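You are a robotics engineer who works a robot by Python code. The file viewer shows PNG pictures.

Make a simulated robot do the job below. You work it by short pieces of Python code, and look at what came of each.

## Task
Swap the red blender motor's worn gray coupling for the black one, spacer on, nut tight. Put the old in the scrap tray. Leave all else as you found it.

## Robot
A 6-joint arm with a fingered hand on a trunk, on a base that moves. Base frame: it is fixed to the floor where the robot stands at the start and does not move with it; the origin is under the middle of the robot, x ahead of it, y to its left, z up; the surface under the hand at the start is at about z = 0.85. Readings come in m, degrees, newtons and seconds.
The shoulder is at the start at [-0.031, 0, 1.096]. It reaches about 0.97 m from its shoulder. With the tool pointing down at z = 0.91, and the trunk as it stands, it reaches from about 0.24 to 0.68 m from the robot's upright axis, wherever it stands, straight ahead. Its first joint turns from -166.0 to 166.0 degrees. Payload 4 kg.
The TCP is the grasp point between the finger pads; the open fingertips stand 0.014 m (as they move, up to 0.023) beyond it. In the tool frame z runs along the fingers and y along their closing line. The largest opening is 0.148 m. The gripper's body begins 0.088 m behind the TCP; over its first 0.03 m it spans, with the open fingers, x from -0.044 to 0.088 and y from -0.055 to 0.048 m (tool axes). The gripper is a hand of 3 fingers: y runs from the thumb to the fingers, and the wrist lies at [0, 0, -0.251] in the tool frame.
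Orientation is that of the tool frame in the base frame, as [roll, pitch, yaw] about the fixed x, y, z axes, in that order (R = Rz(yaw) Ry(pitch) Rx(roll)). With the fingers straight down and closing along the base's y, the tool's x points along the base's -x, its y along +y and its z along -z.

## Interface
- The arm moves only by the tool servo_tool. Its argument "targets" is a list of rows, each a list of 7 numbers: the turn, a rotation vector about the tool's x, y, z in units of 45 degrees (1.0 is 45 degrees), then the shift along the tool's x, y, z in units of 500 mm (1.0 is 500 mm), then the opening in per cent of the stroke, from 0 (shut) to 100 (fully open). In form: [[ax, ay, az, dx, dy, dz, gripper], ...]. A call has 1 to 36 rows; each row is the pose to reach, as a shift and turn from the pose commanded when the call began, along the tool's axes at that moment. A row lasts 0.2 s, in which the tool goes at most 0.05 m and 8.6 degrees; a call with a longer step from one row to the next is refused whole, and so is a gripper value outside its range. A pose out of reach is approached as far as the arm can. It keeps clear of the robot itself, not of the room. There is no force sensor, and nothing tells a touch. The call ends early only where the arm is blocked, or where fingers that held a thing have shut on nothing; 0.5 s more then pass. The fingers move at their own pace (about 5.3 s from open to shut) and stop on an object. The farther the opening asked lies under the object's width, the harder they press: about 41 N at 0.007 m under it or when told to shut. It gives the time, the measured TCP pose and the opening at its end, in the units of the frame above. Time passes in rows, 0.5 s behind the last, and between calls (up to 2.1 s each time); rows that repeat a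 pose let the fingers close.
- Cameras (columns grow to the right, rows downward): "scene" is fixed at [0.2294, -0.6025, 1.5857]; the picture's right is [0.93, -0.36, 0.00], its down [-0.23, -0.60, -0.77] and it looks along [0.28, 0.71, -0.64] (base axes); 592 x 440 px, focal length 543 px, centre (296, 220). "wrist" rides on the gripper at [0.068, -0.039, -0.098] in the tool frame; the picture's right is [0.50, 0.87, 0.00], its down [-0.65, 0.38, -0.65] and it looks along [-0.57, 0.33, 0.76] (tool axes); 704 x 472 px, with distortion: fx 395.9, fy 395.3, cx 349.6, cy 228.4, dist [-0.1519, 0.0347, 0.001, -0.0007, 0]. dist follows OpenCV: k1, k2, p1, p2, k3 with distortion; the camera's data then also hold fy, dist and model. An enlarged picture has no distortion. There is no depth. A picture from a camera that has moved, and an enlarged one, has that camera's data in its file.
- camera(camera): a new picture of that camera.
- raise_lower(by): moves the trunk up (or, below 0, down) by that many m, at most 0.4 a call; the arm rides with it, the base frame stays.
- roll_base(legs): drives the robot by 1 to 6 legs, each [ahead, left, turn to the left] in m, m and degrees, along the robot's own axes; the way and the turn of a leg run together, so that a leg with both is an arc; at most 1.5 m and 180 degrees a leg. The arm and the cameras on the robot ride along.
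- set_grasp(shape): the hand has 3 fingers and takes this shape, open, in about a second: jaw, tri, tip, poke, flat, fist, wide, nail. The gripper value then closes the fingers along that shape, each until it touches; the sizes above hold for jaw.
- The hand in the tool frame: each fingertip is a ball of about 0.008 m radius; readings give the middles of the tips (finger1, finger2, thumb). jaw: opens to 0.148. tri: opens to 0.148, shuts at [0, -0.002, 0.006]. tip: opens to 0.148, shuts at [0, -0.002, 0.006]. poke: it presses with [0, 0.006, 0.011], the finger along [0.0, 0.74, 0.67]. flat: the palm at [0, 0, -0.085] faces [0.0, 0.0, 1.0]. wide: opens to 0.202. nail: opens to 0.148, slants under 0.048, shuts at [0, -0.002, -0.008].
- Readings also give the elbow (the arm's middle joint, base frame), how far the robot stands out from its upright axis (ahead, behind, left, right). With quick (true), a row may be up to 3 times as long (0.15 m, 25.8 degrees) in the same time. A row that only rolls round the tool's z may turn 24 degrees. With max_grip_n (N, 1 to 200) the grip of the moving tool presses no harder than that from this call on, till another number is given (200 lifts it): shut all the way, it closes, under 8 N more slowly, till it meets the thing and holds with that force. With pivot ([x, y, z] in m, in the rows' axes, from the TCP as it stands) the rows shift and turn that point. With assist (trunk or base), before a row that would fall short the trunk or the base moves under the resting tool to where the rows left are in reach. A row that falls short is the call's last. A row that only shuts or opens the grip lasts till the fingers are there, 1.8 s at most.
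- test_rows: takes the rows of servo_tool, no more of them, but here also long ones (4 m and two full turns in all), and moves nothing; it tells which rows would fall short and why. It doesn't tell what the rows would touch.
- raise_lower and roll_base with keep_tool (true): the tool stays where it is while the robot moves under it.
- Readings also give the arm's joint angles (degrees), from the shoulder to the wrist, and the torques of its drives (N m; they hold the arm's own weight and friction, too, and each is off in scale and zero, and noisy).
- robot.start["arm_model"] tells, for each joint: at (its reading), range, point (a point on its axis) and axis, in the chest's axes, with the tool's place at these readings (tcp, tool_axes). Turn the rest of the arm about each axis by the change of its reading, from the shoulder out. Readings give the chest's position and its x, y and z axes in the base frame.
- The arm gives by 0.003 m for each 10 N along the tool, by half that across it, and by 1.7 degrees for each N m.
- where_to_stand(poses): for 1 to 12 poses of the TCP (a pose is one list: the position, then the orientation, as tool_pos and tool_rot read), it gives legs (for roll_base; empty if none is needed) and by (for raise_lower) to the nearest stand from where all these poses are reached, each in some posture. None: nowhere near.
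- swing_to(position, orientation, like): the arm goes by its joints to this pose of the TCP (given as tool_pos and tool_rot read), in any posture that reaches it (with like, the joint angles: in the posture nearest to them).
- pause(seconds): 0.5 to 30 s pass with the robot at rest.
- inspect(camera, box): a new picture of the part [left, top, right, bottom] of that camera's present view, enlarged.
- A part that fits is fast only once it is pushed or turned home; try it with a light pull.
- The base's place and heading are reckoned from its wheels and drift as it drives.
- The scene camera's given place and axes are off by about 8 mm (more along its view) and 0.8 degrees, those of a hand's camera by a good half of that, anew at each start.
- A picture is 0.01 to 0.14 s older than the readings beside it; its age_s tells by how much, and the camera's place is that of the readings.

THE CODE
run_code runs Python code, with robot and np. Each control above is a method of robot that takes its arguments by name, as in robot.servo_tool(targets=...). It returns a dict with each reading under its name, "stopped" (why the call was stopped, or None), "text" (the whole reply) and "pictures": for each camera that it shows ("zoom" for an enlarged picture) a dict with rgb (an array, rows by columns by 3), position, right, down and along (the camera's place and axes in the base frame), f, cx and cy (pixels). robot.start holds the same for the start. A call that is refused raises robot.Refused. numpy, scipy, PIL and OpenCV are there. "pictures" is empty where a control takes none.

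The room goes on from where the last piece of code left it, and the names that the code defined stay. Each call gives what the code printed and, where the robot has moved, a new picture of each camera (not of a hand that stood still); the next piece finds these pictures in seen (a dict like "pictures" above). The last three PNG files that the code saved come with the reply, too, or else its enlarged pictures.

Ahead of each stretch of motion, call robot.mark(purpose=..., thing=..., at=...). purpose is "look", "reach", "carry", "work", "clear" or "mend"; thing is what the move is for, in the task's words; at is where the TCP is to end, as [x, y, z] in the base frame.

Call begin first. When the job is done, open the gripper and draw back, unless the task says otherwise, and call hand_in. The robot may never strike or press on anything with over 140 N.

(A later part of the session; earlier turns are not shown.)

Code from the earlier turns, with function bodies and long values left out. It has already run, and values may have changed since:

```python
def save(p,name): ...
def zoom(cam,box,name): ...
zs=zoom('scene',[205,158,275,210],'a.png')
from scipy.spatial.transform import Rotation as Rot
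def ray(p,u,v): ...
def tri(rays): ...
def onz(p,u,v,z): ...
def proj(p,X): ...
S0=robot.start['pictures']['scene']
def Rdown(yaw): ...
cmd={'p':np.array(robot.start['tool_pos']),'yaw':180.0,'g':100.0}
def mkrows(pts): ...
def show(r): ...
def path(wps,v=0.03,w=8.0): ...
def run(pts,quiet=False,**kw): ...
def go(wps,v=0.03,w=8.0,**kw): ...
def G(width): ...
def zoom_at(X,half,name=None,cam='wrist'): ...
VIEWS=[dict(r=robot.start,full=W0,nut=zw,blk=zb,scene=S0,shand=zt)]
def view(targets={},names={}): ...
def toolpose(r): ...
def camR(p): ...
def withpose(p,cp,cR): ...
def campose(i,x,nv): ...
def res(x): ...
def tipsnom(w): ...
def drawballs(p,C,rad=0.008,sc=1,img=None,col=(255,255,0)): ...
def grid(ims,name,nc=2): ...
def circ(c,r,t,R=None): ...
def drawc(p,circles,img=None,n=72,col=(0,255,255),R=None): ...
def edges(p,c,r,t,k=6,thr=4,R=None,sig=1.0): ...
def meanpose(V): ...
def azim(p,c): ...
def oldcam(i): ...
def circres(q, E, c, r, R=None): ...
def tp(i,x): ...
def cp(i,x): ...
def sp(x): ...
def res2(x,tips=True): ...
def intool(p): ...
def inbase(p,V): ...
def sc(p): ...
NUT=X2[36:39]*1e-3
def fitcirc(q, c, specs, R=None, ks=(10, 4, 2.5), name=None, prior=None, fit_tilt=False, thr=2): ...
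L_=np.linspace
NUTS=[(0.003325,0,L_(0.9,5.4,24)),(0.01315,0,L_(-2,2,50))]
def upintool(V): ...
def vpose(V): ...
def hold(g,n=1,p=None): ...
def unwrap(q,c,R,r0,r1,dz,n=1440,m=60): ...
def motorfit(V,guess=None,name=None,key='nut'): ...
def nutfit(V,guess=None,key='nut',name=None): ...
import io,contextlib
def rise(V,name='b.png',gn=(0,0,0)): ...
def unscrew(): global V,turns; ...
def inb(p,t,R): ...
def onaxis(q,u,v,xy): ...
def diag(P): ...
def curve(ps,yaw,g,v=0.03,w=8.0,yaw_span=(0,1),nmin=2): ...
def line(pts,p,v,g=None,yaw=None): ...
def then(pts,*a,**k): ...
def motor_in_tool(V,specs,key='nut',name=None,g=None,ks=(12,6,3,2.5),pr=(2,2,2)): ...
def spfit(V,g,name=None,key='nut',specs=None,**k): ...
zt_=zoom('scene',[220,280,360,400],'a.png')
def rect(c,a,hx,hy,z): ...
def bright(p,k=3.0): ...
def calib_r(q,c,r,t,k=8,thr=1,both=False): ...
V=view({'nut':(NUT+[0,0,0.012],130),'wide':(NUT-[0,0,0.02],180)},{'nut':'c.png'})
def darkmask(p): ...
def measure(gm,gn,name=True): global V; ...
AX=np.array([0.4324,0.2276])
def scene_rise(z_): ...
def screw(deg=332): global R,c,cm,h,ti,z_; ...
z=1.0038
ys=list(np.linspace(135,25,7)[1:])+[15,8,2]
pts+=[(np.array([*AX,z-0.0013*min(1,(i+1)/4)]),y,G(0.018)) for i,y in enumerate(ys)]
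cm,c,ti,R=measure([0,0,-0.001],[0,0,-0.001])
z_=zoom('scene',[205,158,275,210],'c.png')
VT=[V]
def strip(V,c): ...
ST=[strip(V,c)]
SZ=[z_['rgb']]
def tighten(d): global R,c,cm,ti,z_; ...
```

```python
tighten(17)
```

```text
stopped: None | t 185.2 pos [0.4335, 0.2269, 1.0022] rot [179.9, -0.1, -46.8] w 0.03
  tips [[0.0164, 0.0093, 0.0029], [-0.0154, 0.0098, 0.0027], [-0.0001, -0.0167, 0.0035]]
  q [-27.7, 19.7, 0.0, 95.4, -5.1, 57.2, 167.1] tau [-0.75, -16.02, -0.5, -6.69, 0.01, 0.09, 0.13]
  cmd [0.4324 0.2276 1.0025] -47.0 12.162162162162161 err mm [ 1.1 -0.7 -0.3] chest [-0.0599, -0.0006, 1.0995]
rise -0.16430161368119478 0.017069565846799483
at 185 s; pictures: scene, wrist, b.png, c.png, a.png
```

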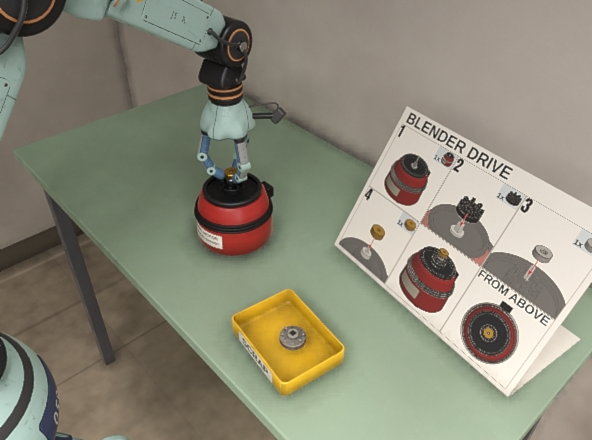

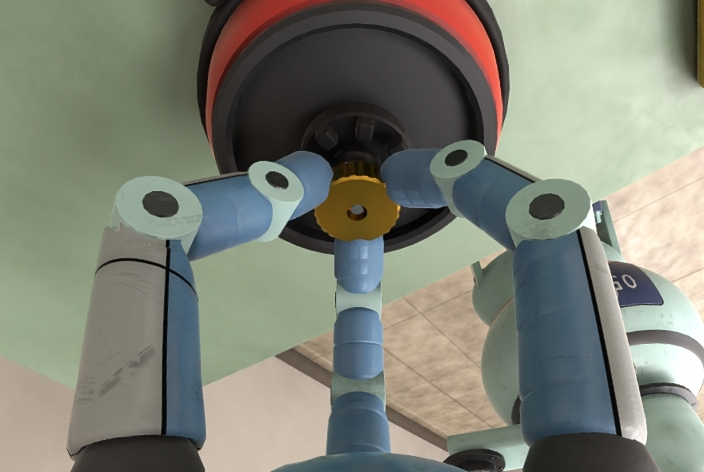

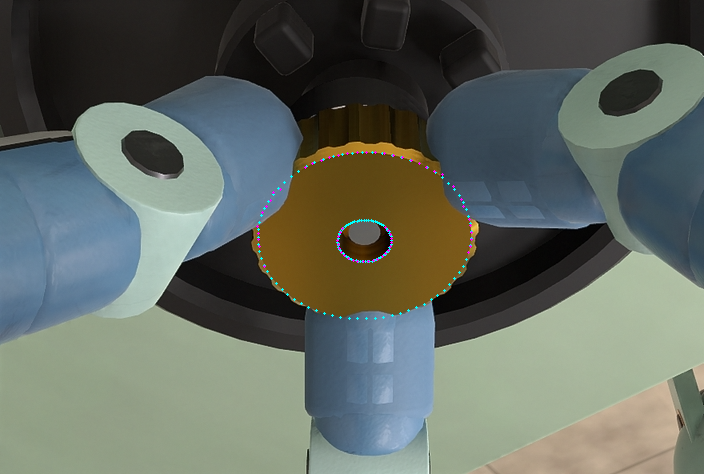

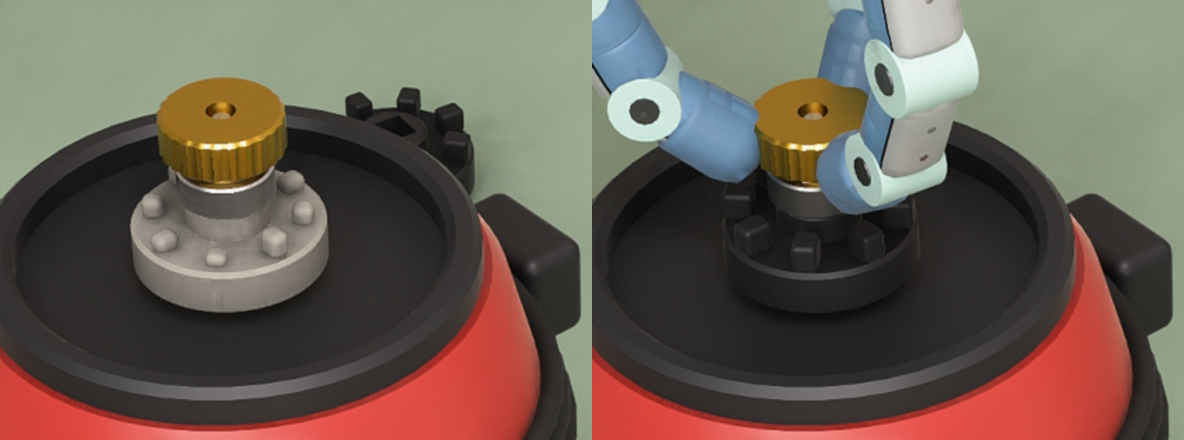

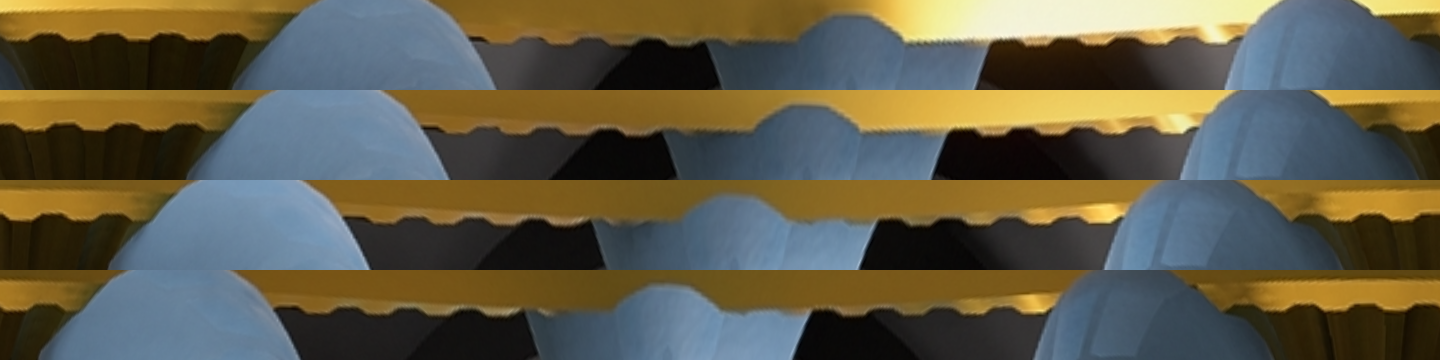

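```python
z=1.0036
robot.mark(purpose='work',thing='nut',at=[*AX,1.0023])
pts=hold(G(0.040),1)+path([([*AX,z],125,G(0.040))],w=23.8)
pts+=[(np.array([*AX,z]),125,G(0.018))]*2
pts+=[(np.array([*AX,z-0.0013*min(1,(i+1)/3)]),y,G(0.018)) for i,y in enumerate(np.linspace(125,100,6)[1:])]
r=run(pts,max_grip_n=40)
with contextlib.redirect_stdout(io.StringIO()): cm,c,ti,R=measure([0,0,-0.001],[0,0,-0.001])
z_=zoom('scene',[205,158,275,210],'c.png');grid([zs['rgb'],z_['rgb']],'c.png');print('rise',scene_rise(z_),-R.apply(cm-c)[2]*1e3)
ST.append(strip(V,c));SZ.append(z_['rgb']);grid(ST,'a.png',1)
```

```text
stopped: None | t 190.5 pos [0.4337, 0.2256, 1.0021] rot [179.8, 0.1, 100.2] w 0.03
  tips [[0.0166, 0.0075, 0.0032], [-0.0116, 0.0125, 0.0034], [0.0001, -0.0186, 0.003]]
  q [-27.6, 19.5, 0.0, 95.8, -5.1, 56.7, 19.9] tau [-0.55, -16.07, -0.64, -6.25, 0.17, 0.01, 0.1]
  cmd [0.4324 0.2276 1.0023] 100.0 12.162162162162161 err mm [ 1.3 -2.  -0.2] chest [-0.0599, -0.0005, 1.0995]
rise -0.1949277431521068 0.125262917258205
at 190 s; pictures: scene, wrist, b.png, c.png, a.png
```

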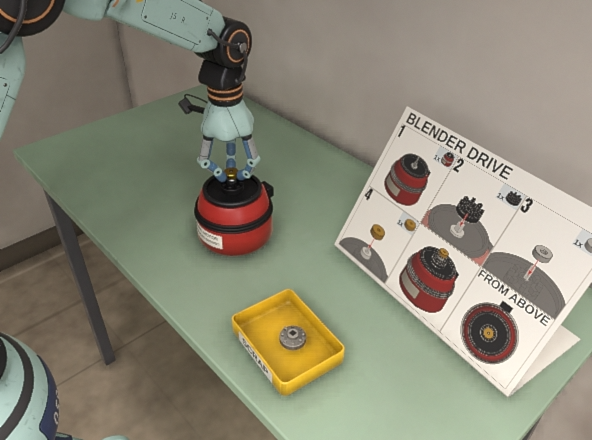

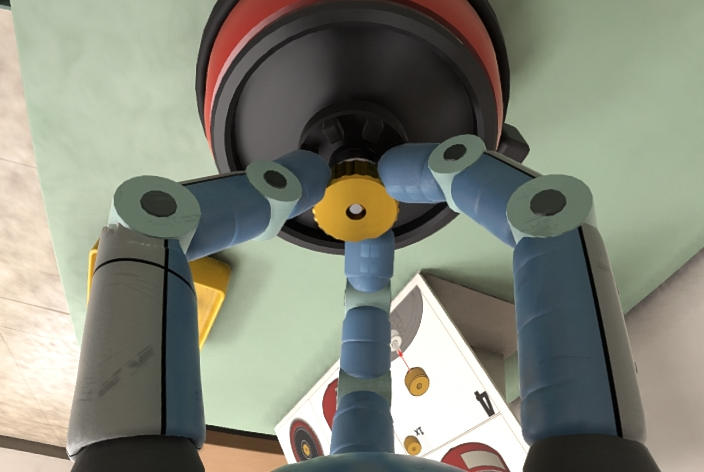

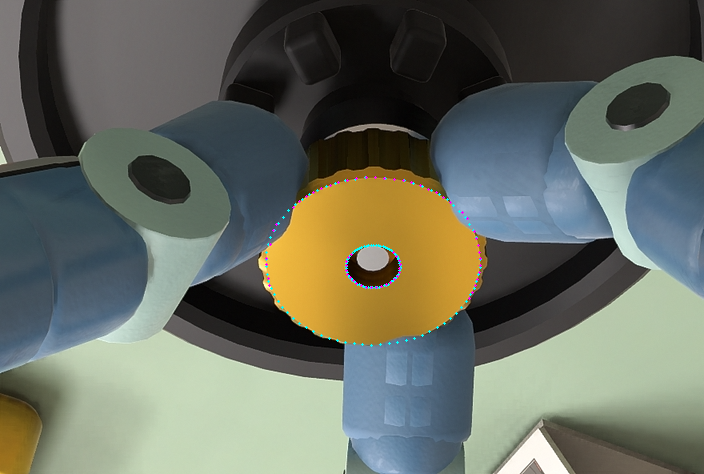

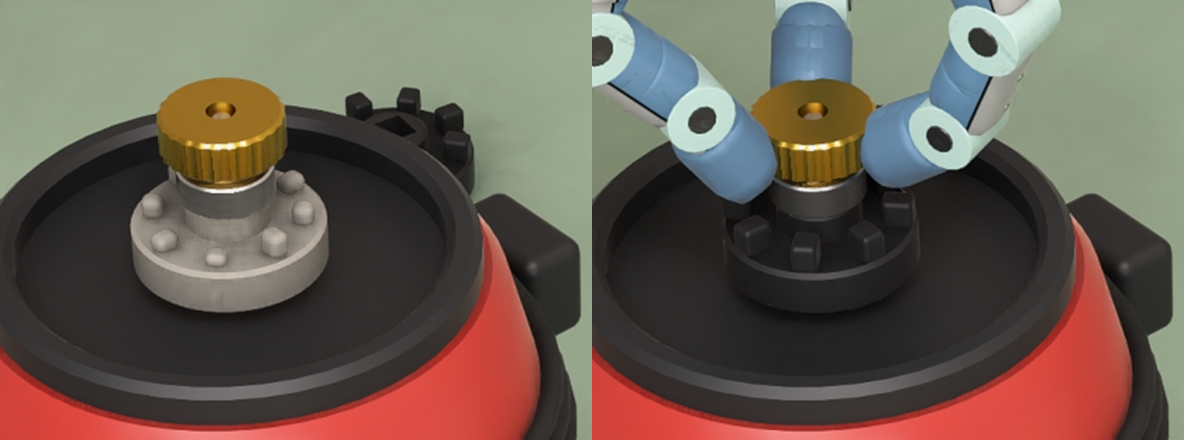

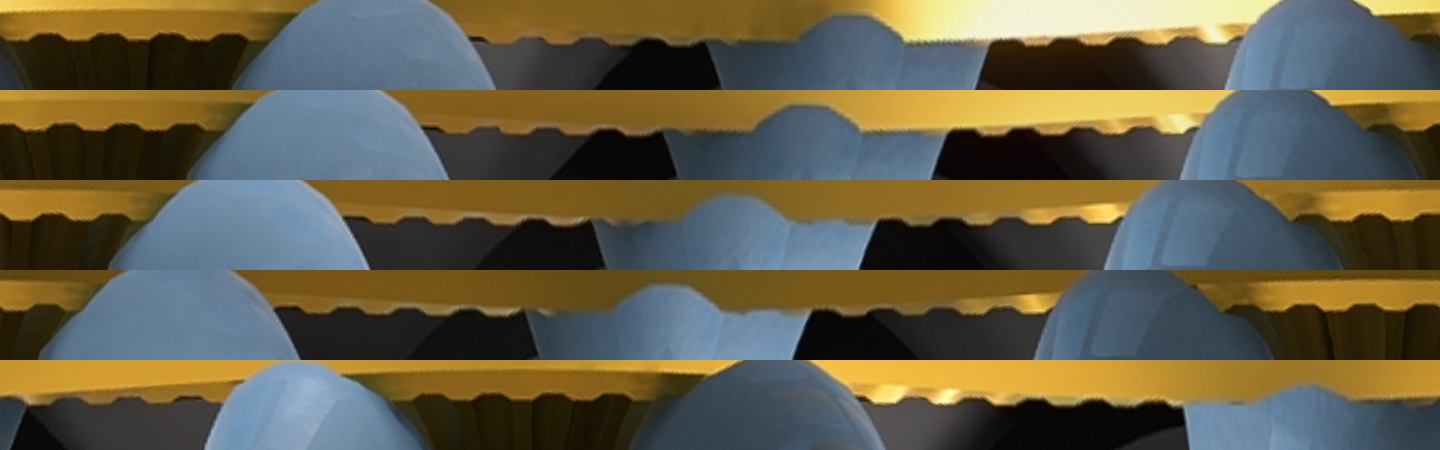

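```python
tighten(22)
```

```text
stopped: None | t 192.2 pos [0.4336, 0.2255, 1.0021] rot [-180.0, 0.2, 78.7] w 0.0304
  tips [[0.0158, 0.0081, 0.0027], [-0.016, 0.0065, 0.0023], [0.0001, -0.0186, 0.003]]
  q [-27.6, 19.6, 0.0, 95.6, -5.1, 57.0, 41.6] tau [-1.05, -16.74, -0.38, -7.39, 0.41, -0.36, 0.28]
  cmd [0.4324 0.2276 1.0023] 78.0 12.162162162162161 err mm [ 1.2 -2.1 -0.2] chest [-0.06, -0.0007, 1.0995]
rise -0.2317844455383966 0.08141753490536723
at 192 s; pictures: scene, wrist, b.png, c.png, a.png
```

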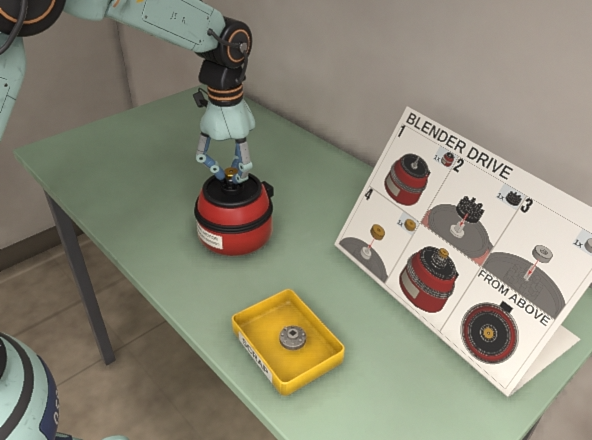

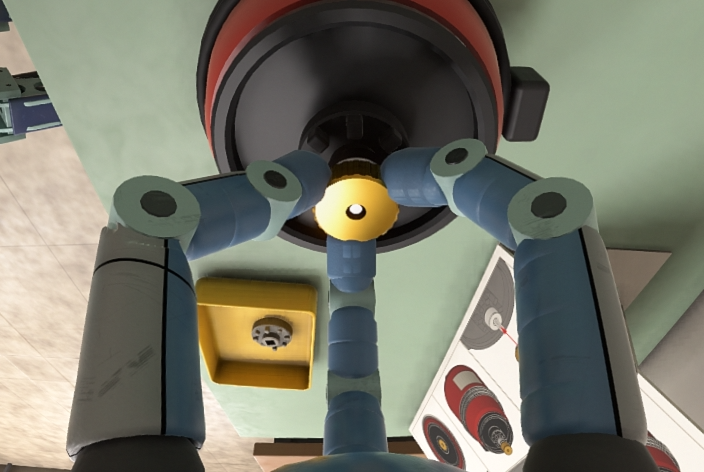

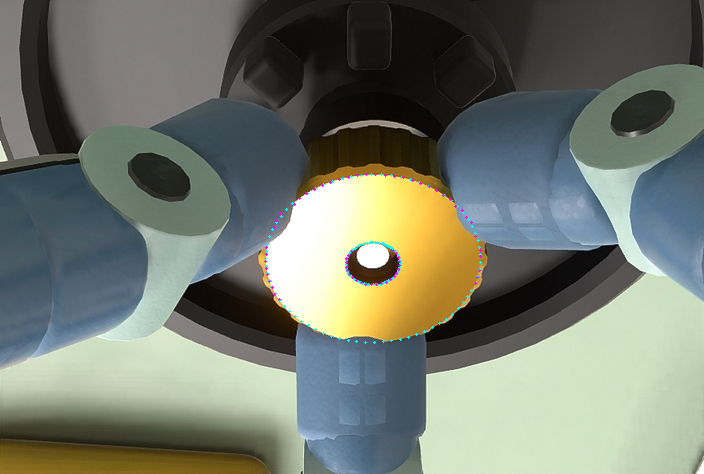

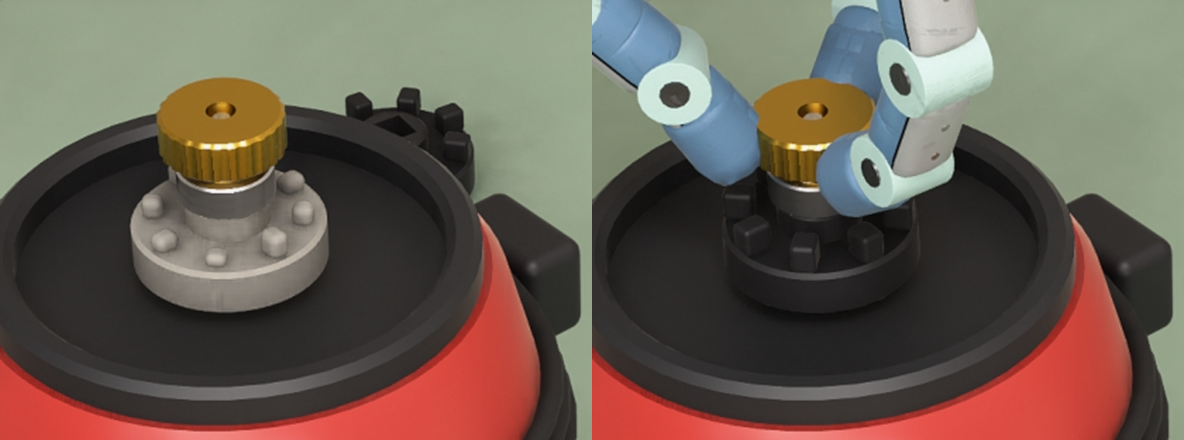

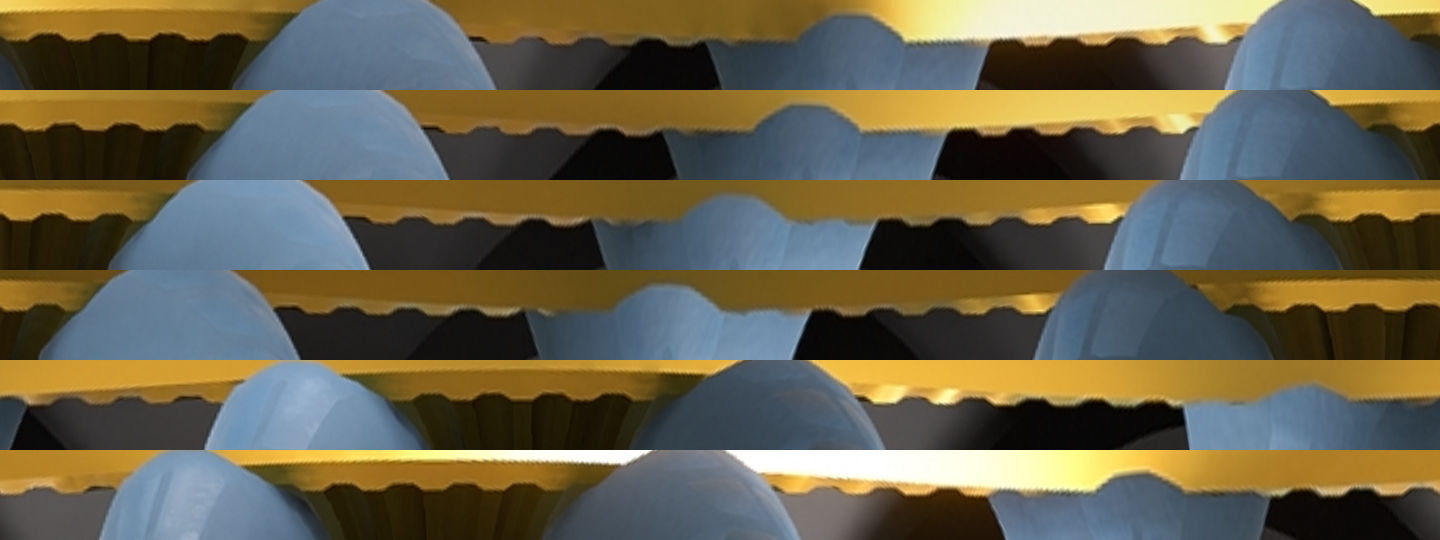

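```python
tighten(8);grid(ST[-3:],'a.png',1)
```

```text
stopped: None | t 193.0 pos [0.4335, 0.2253, 1.0021] rot [-179.9, 0.2, 70.7] w 0.0304
  tips [[0.0158, 0.0081, 0.0027], [-0.0148, 0.0083, 0.0029], [0.0001, -0.0186, 0.003]]
  q [-27.6, 19.7, 0.0, 95.6, -5.1, 57.1, 49.3] tau [-0.69, -16.58, -0.26, -7.42, 0.28, -0.15, 0.42]
  cmd [0.4324 0.2276 1.0023] 70.0 12.162162162162161 err mm [ 1.1 -2.3 -0.2] chest [-0.06, -0.0007, 1.0995]
rise -0.24775397141274524 0.072518380060979
at 193 s; pictures: scene, wrist, b.png, c.png, a.png
```

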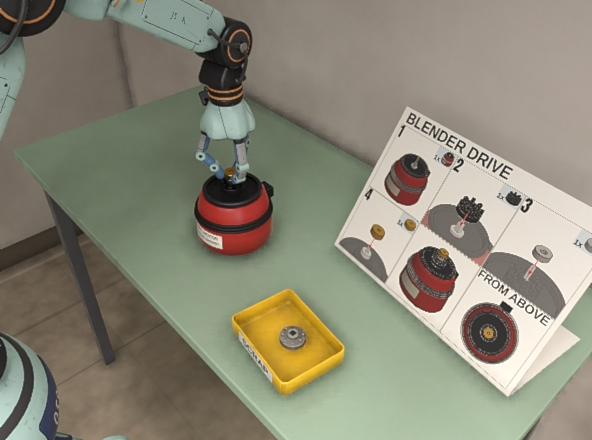

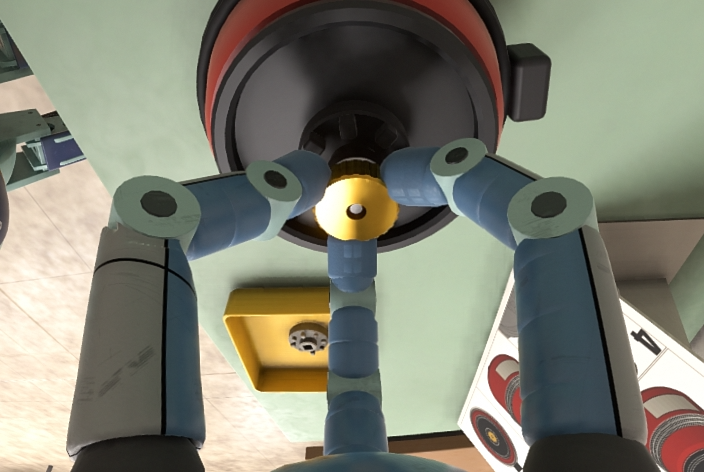

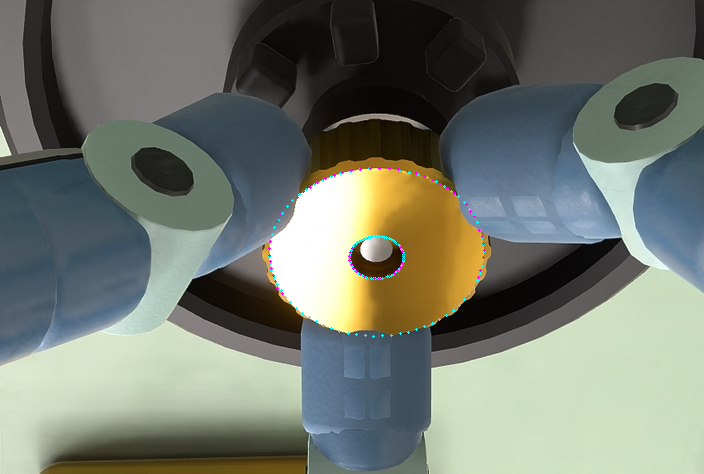

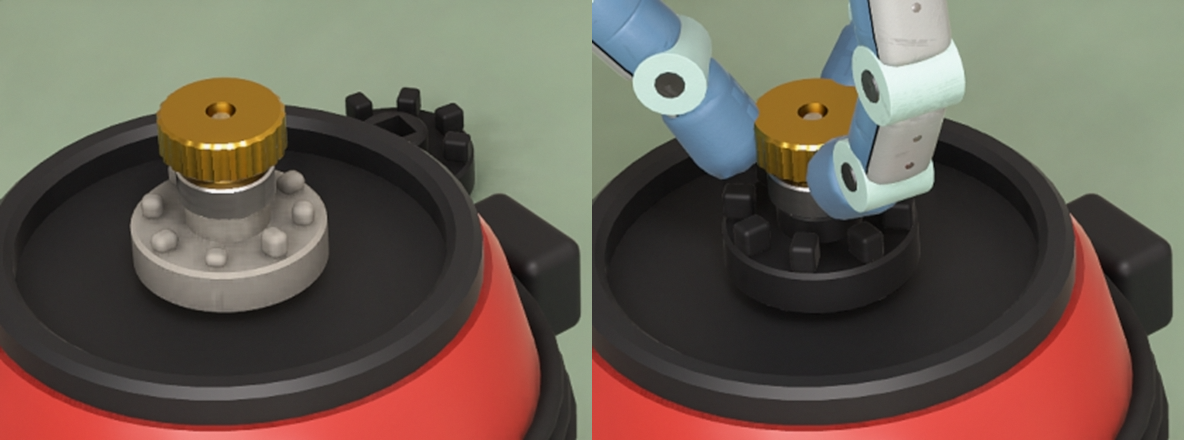

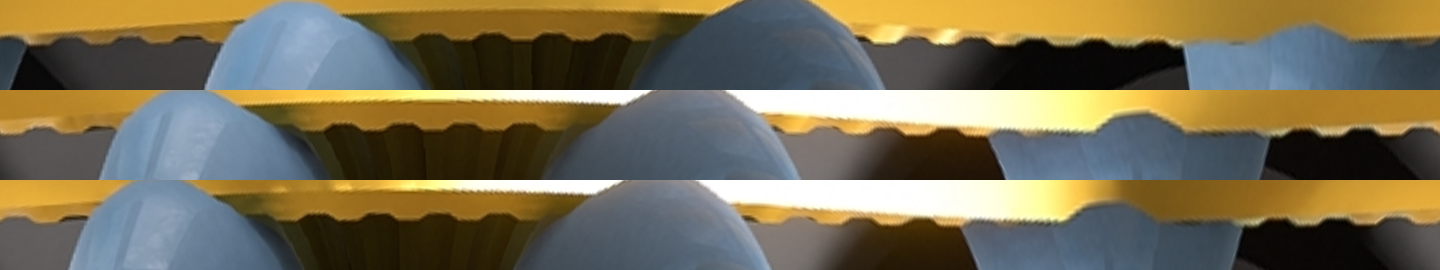

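```python
END=[0.37,0.24,1.12]
robot.mark(purpose='clear',thing='nut',at=END)
pts=hold(G(0.045),1);pts=line(pts,[*AX,1.035],0.011)
pts=then(pts,[[AX[0]-0.01,AX[1]+0.002,1.075],END],cmd['yaw'],G(0.08),v=0.022)
r=run(pts)
V=view({'nut':(NUT,70)},{'nut':'b.png'})
z_=zoom('scene',[205,158,275,210],'c.png');grid([zs['rgb'],z_['rgb']],'c.png');print('rise',scene_rise(z_))
z2_=zoom('scene',[220,280,360,400],'a.png');grid([zt_['rgb'],z2_['rgb'],S0['rgb'],V['scene']['rgb']],'a.png')
```

```text
stopped: None | t 196.1 pos [0.3692, 0.2398, 1.1201] rot [180.0, 0.2, 70.0] w 0.0792
  tips [[0.0408, 0.025, 0.0061], [-0.0411, 0.0236, 0.0053], [-0.0003, -0.0478, 0.0059]]
  q [-34.3, 6.6, 0.0, 95.3, -5.5, 70.9, 55.8] tau [-0.61, -12.95, -0.26, -7.21, 0.1, 0.04, -0.05]
  cmd [0.37 0.24 1.12] 70.0 54.054054054054056 err mm [-0.8 -0.2  0.1] chest [-0.06, -0.0006, 1.0995]
rise -0.05886646302921683
at 196 s; pictures: scene, wrist, b.png, c.png, a.png
```

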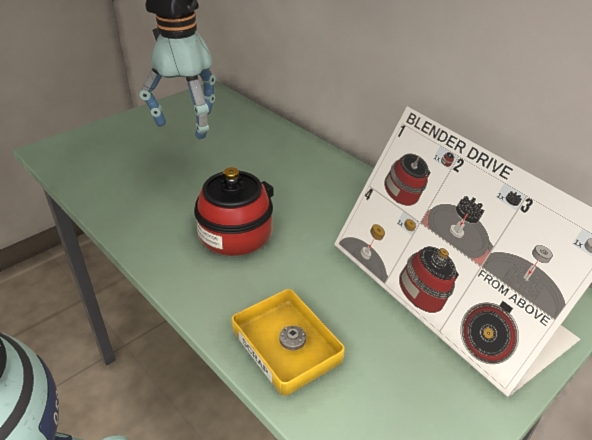

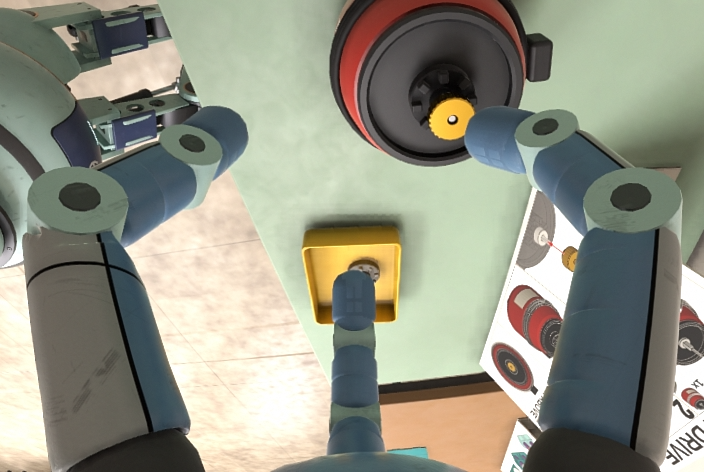

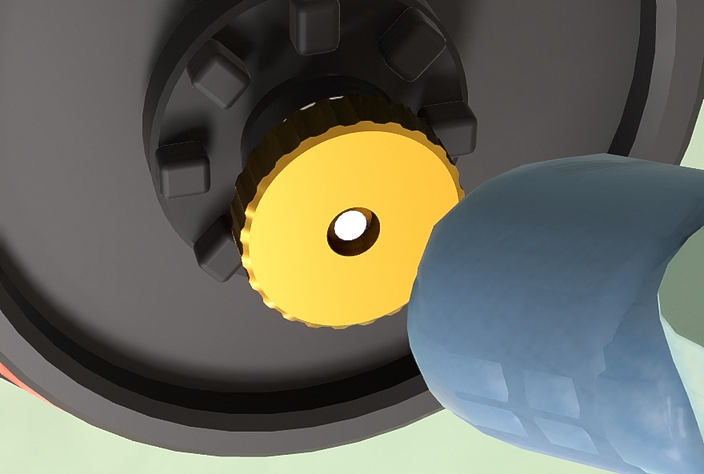

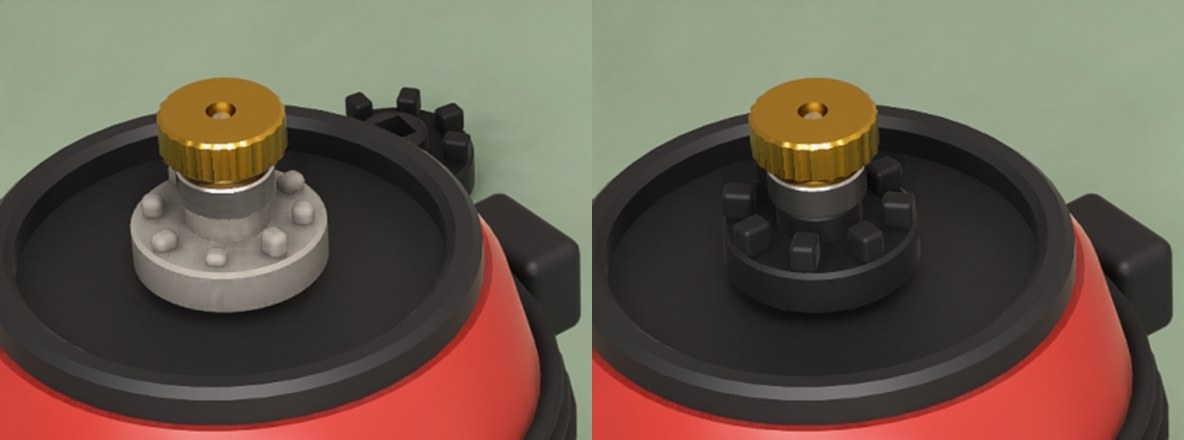

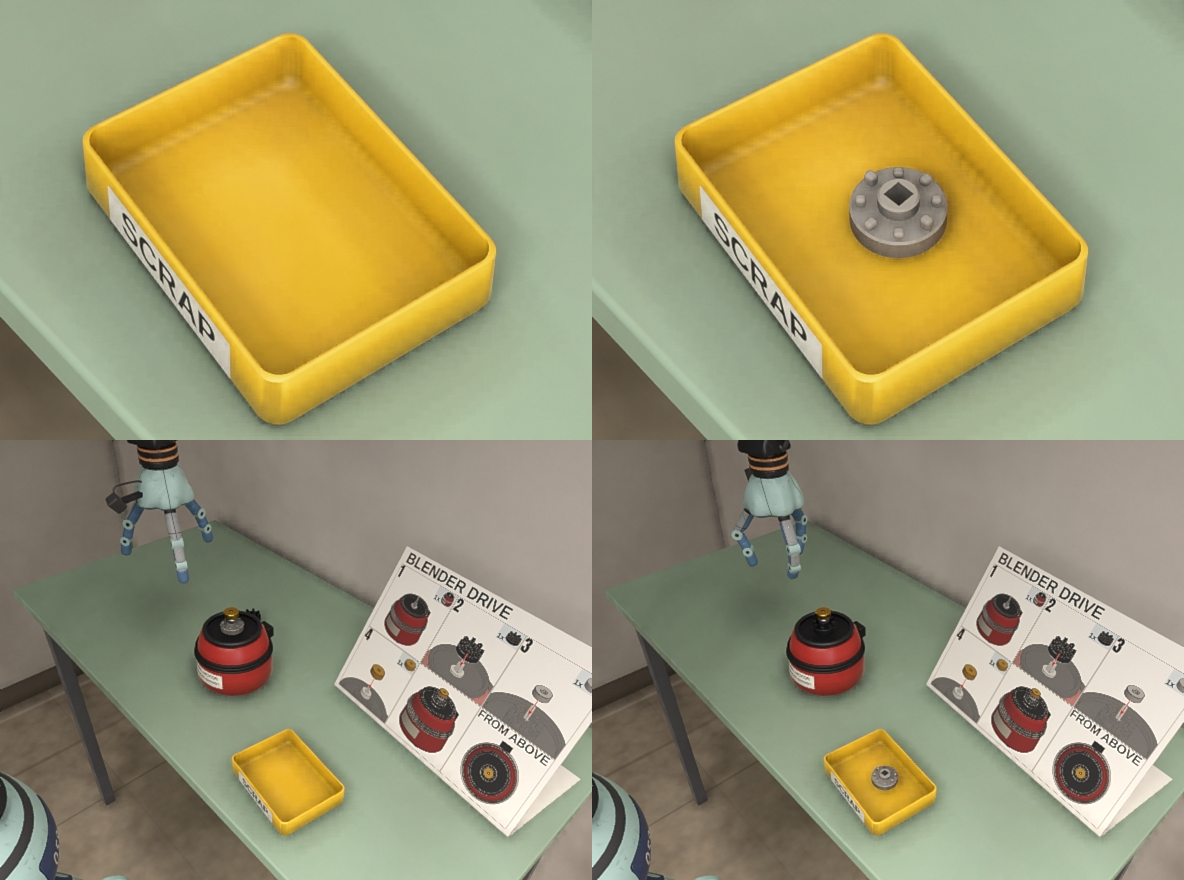

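```python
def depth(V,uv):
    t,R=vpose(V);q=inb(V['nut'],t,R)
    with contextlib.redirect_stdout(io.StringIO()):
        g=onz(q,*uv,NUT[2]);cn=fitcirc(q,g,NUTS[:1],ks=(5,3),prior=(g,[.5,.5,.5]));cn=fitcirc(q,cn,NUTS,ks=(3,2.5),thr=1)
        g=cn-[0,0,0.002];st=fitcirc(q,g,[(0.00199,0,L_(1.2,5.1,30))],ks=(3,2),prior=(g,[0.001,0.001,5]))
    return (cn[2]-st[2])*1e3,unwrap(q,cn,Rot.identity(),0.012,0.0165,-0.001,m=90)
U=[]
for VV,uv in [(VIEWS[0],(312,339)),(VIEWS[1],(374,267)),(VIEWS[2],(392,232)),(VIEWS[3],(363,225)),(VT[0],(371,245)),(VIEWS[-2],(376,257)),(V,(353,231))]:
    d,u=depth(VV,uv);U.append(u);print(round(d,3))
grid([U[1],U[-2],U[-1]],'a.png',1)
zoom('scene',[214,163,250,197],'b.png');
```

```text
1.874
1.828
1.826
1.869
1.825
1.626
1.78
at 196 s; pictures: a.png, b.png
```

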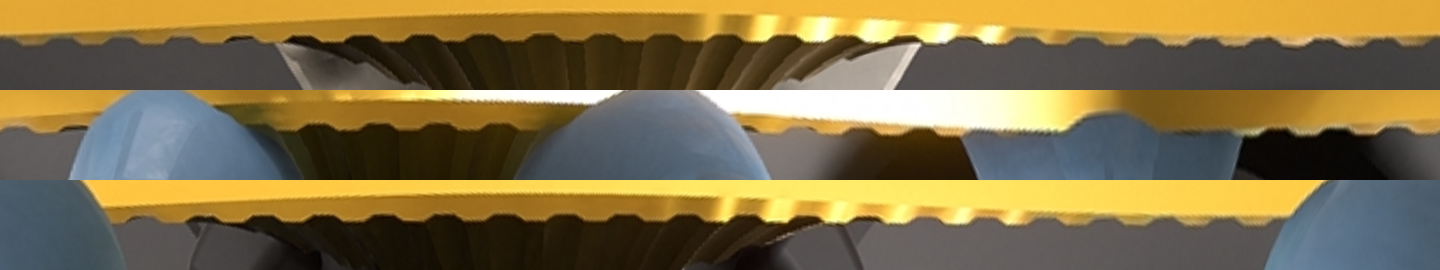

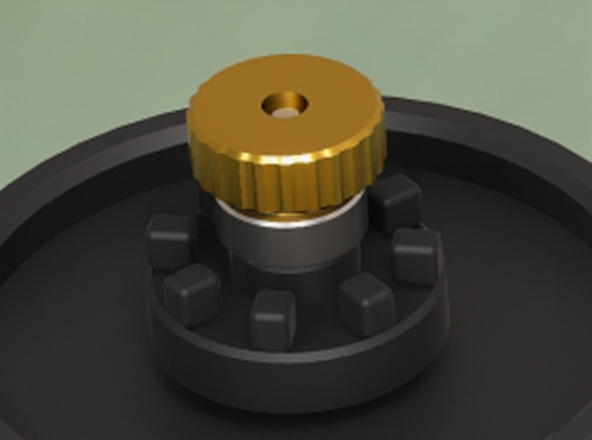

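Request:
hand_in()

```text
Handed in.
```

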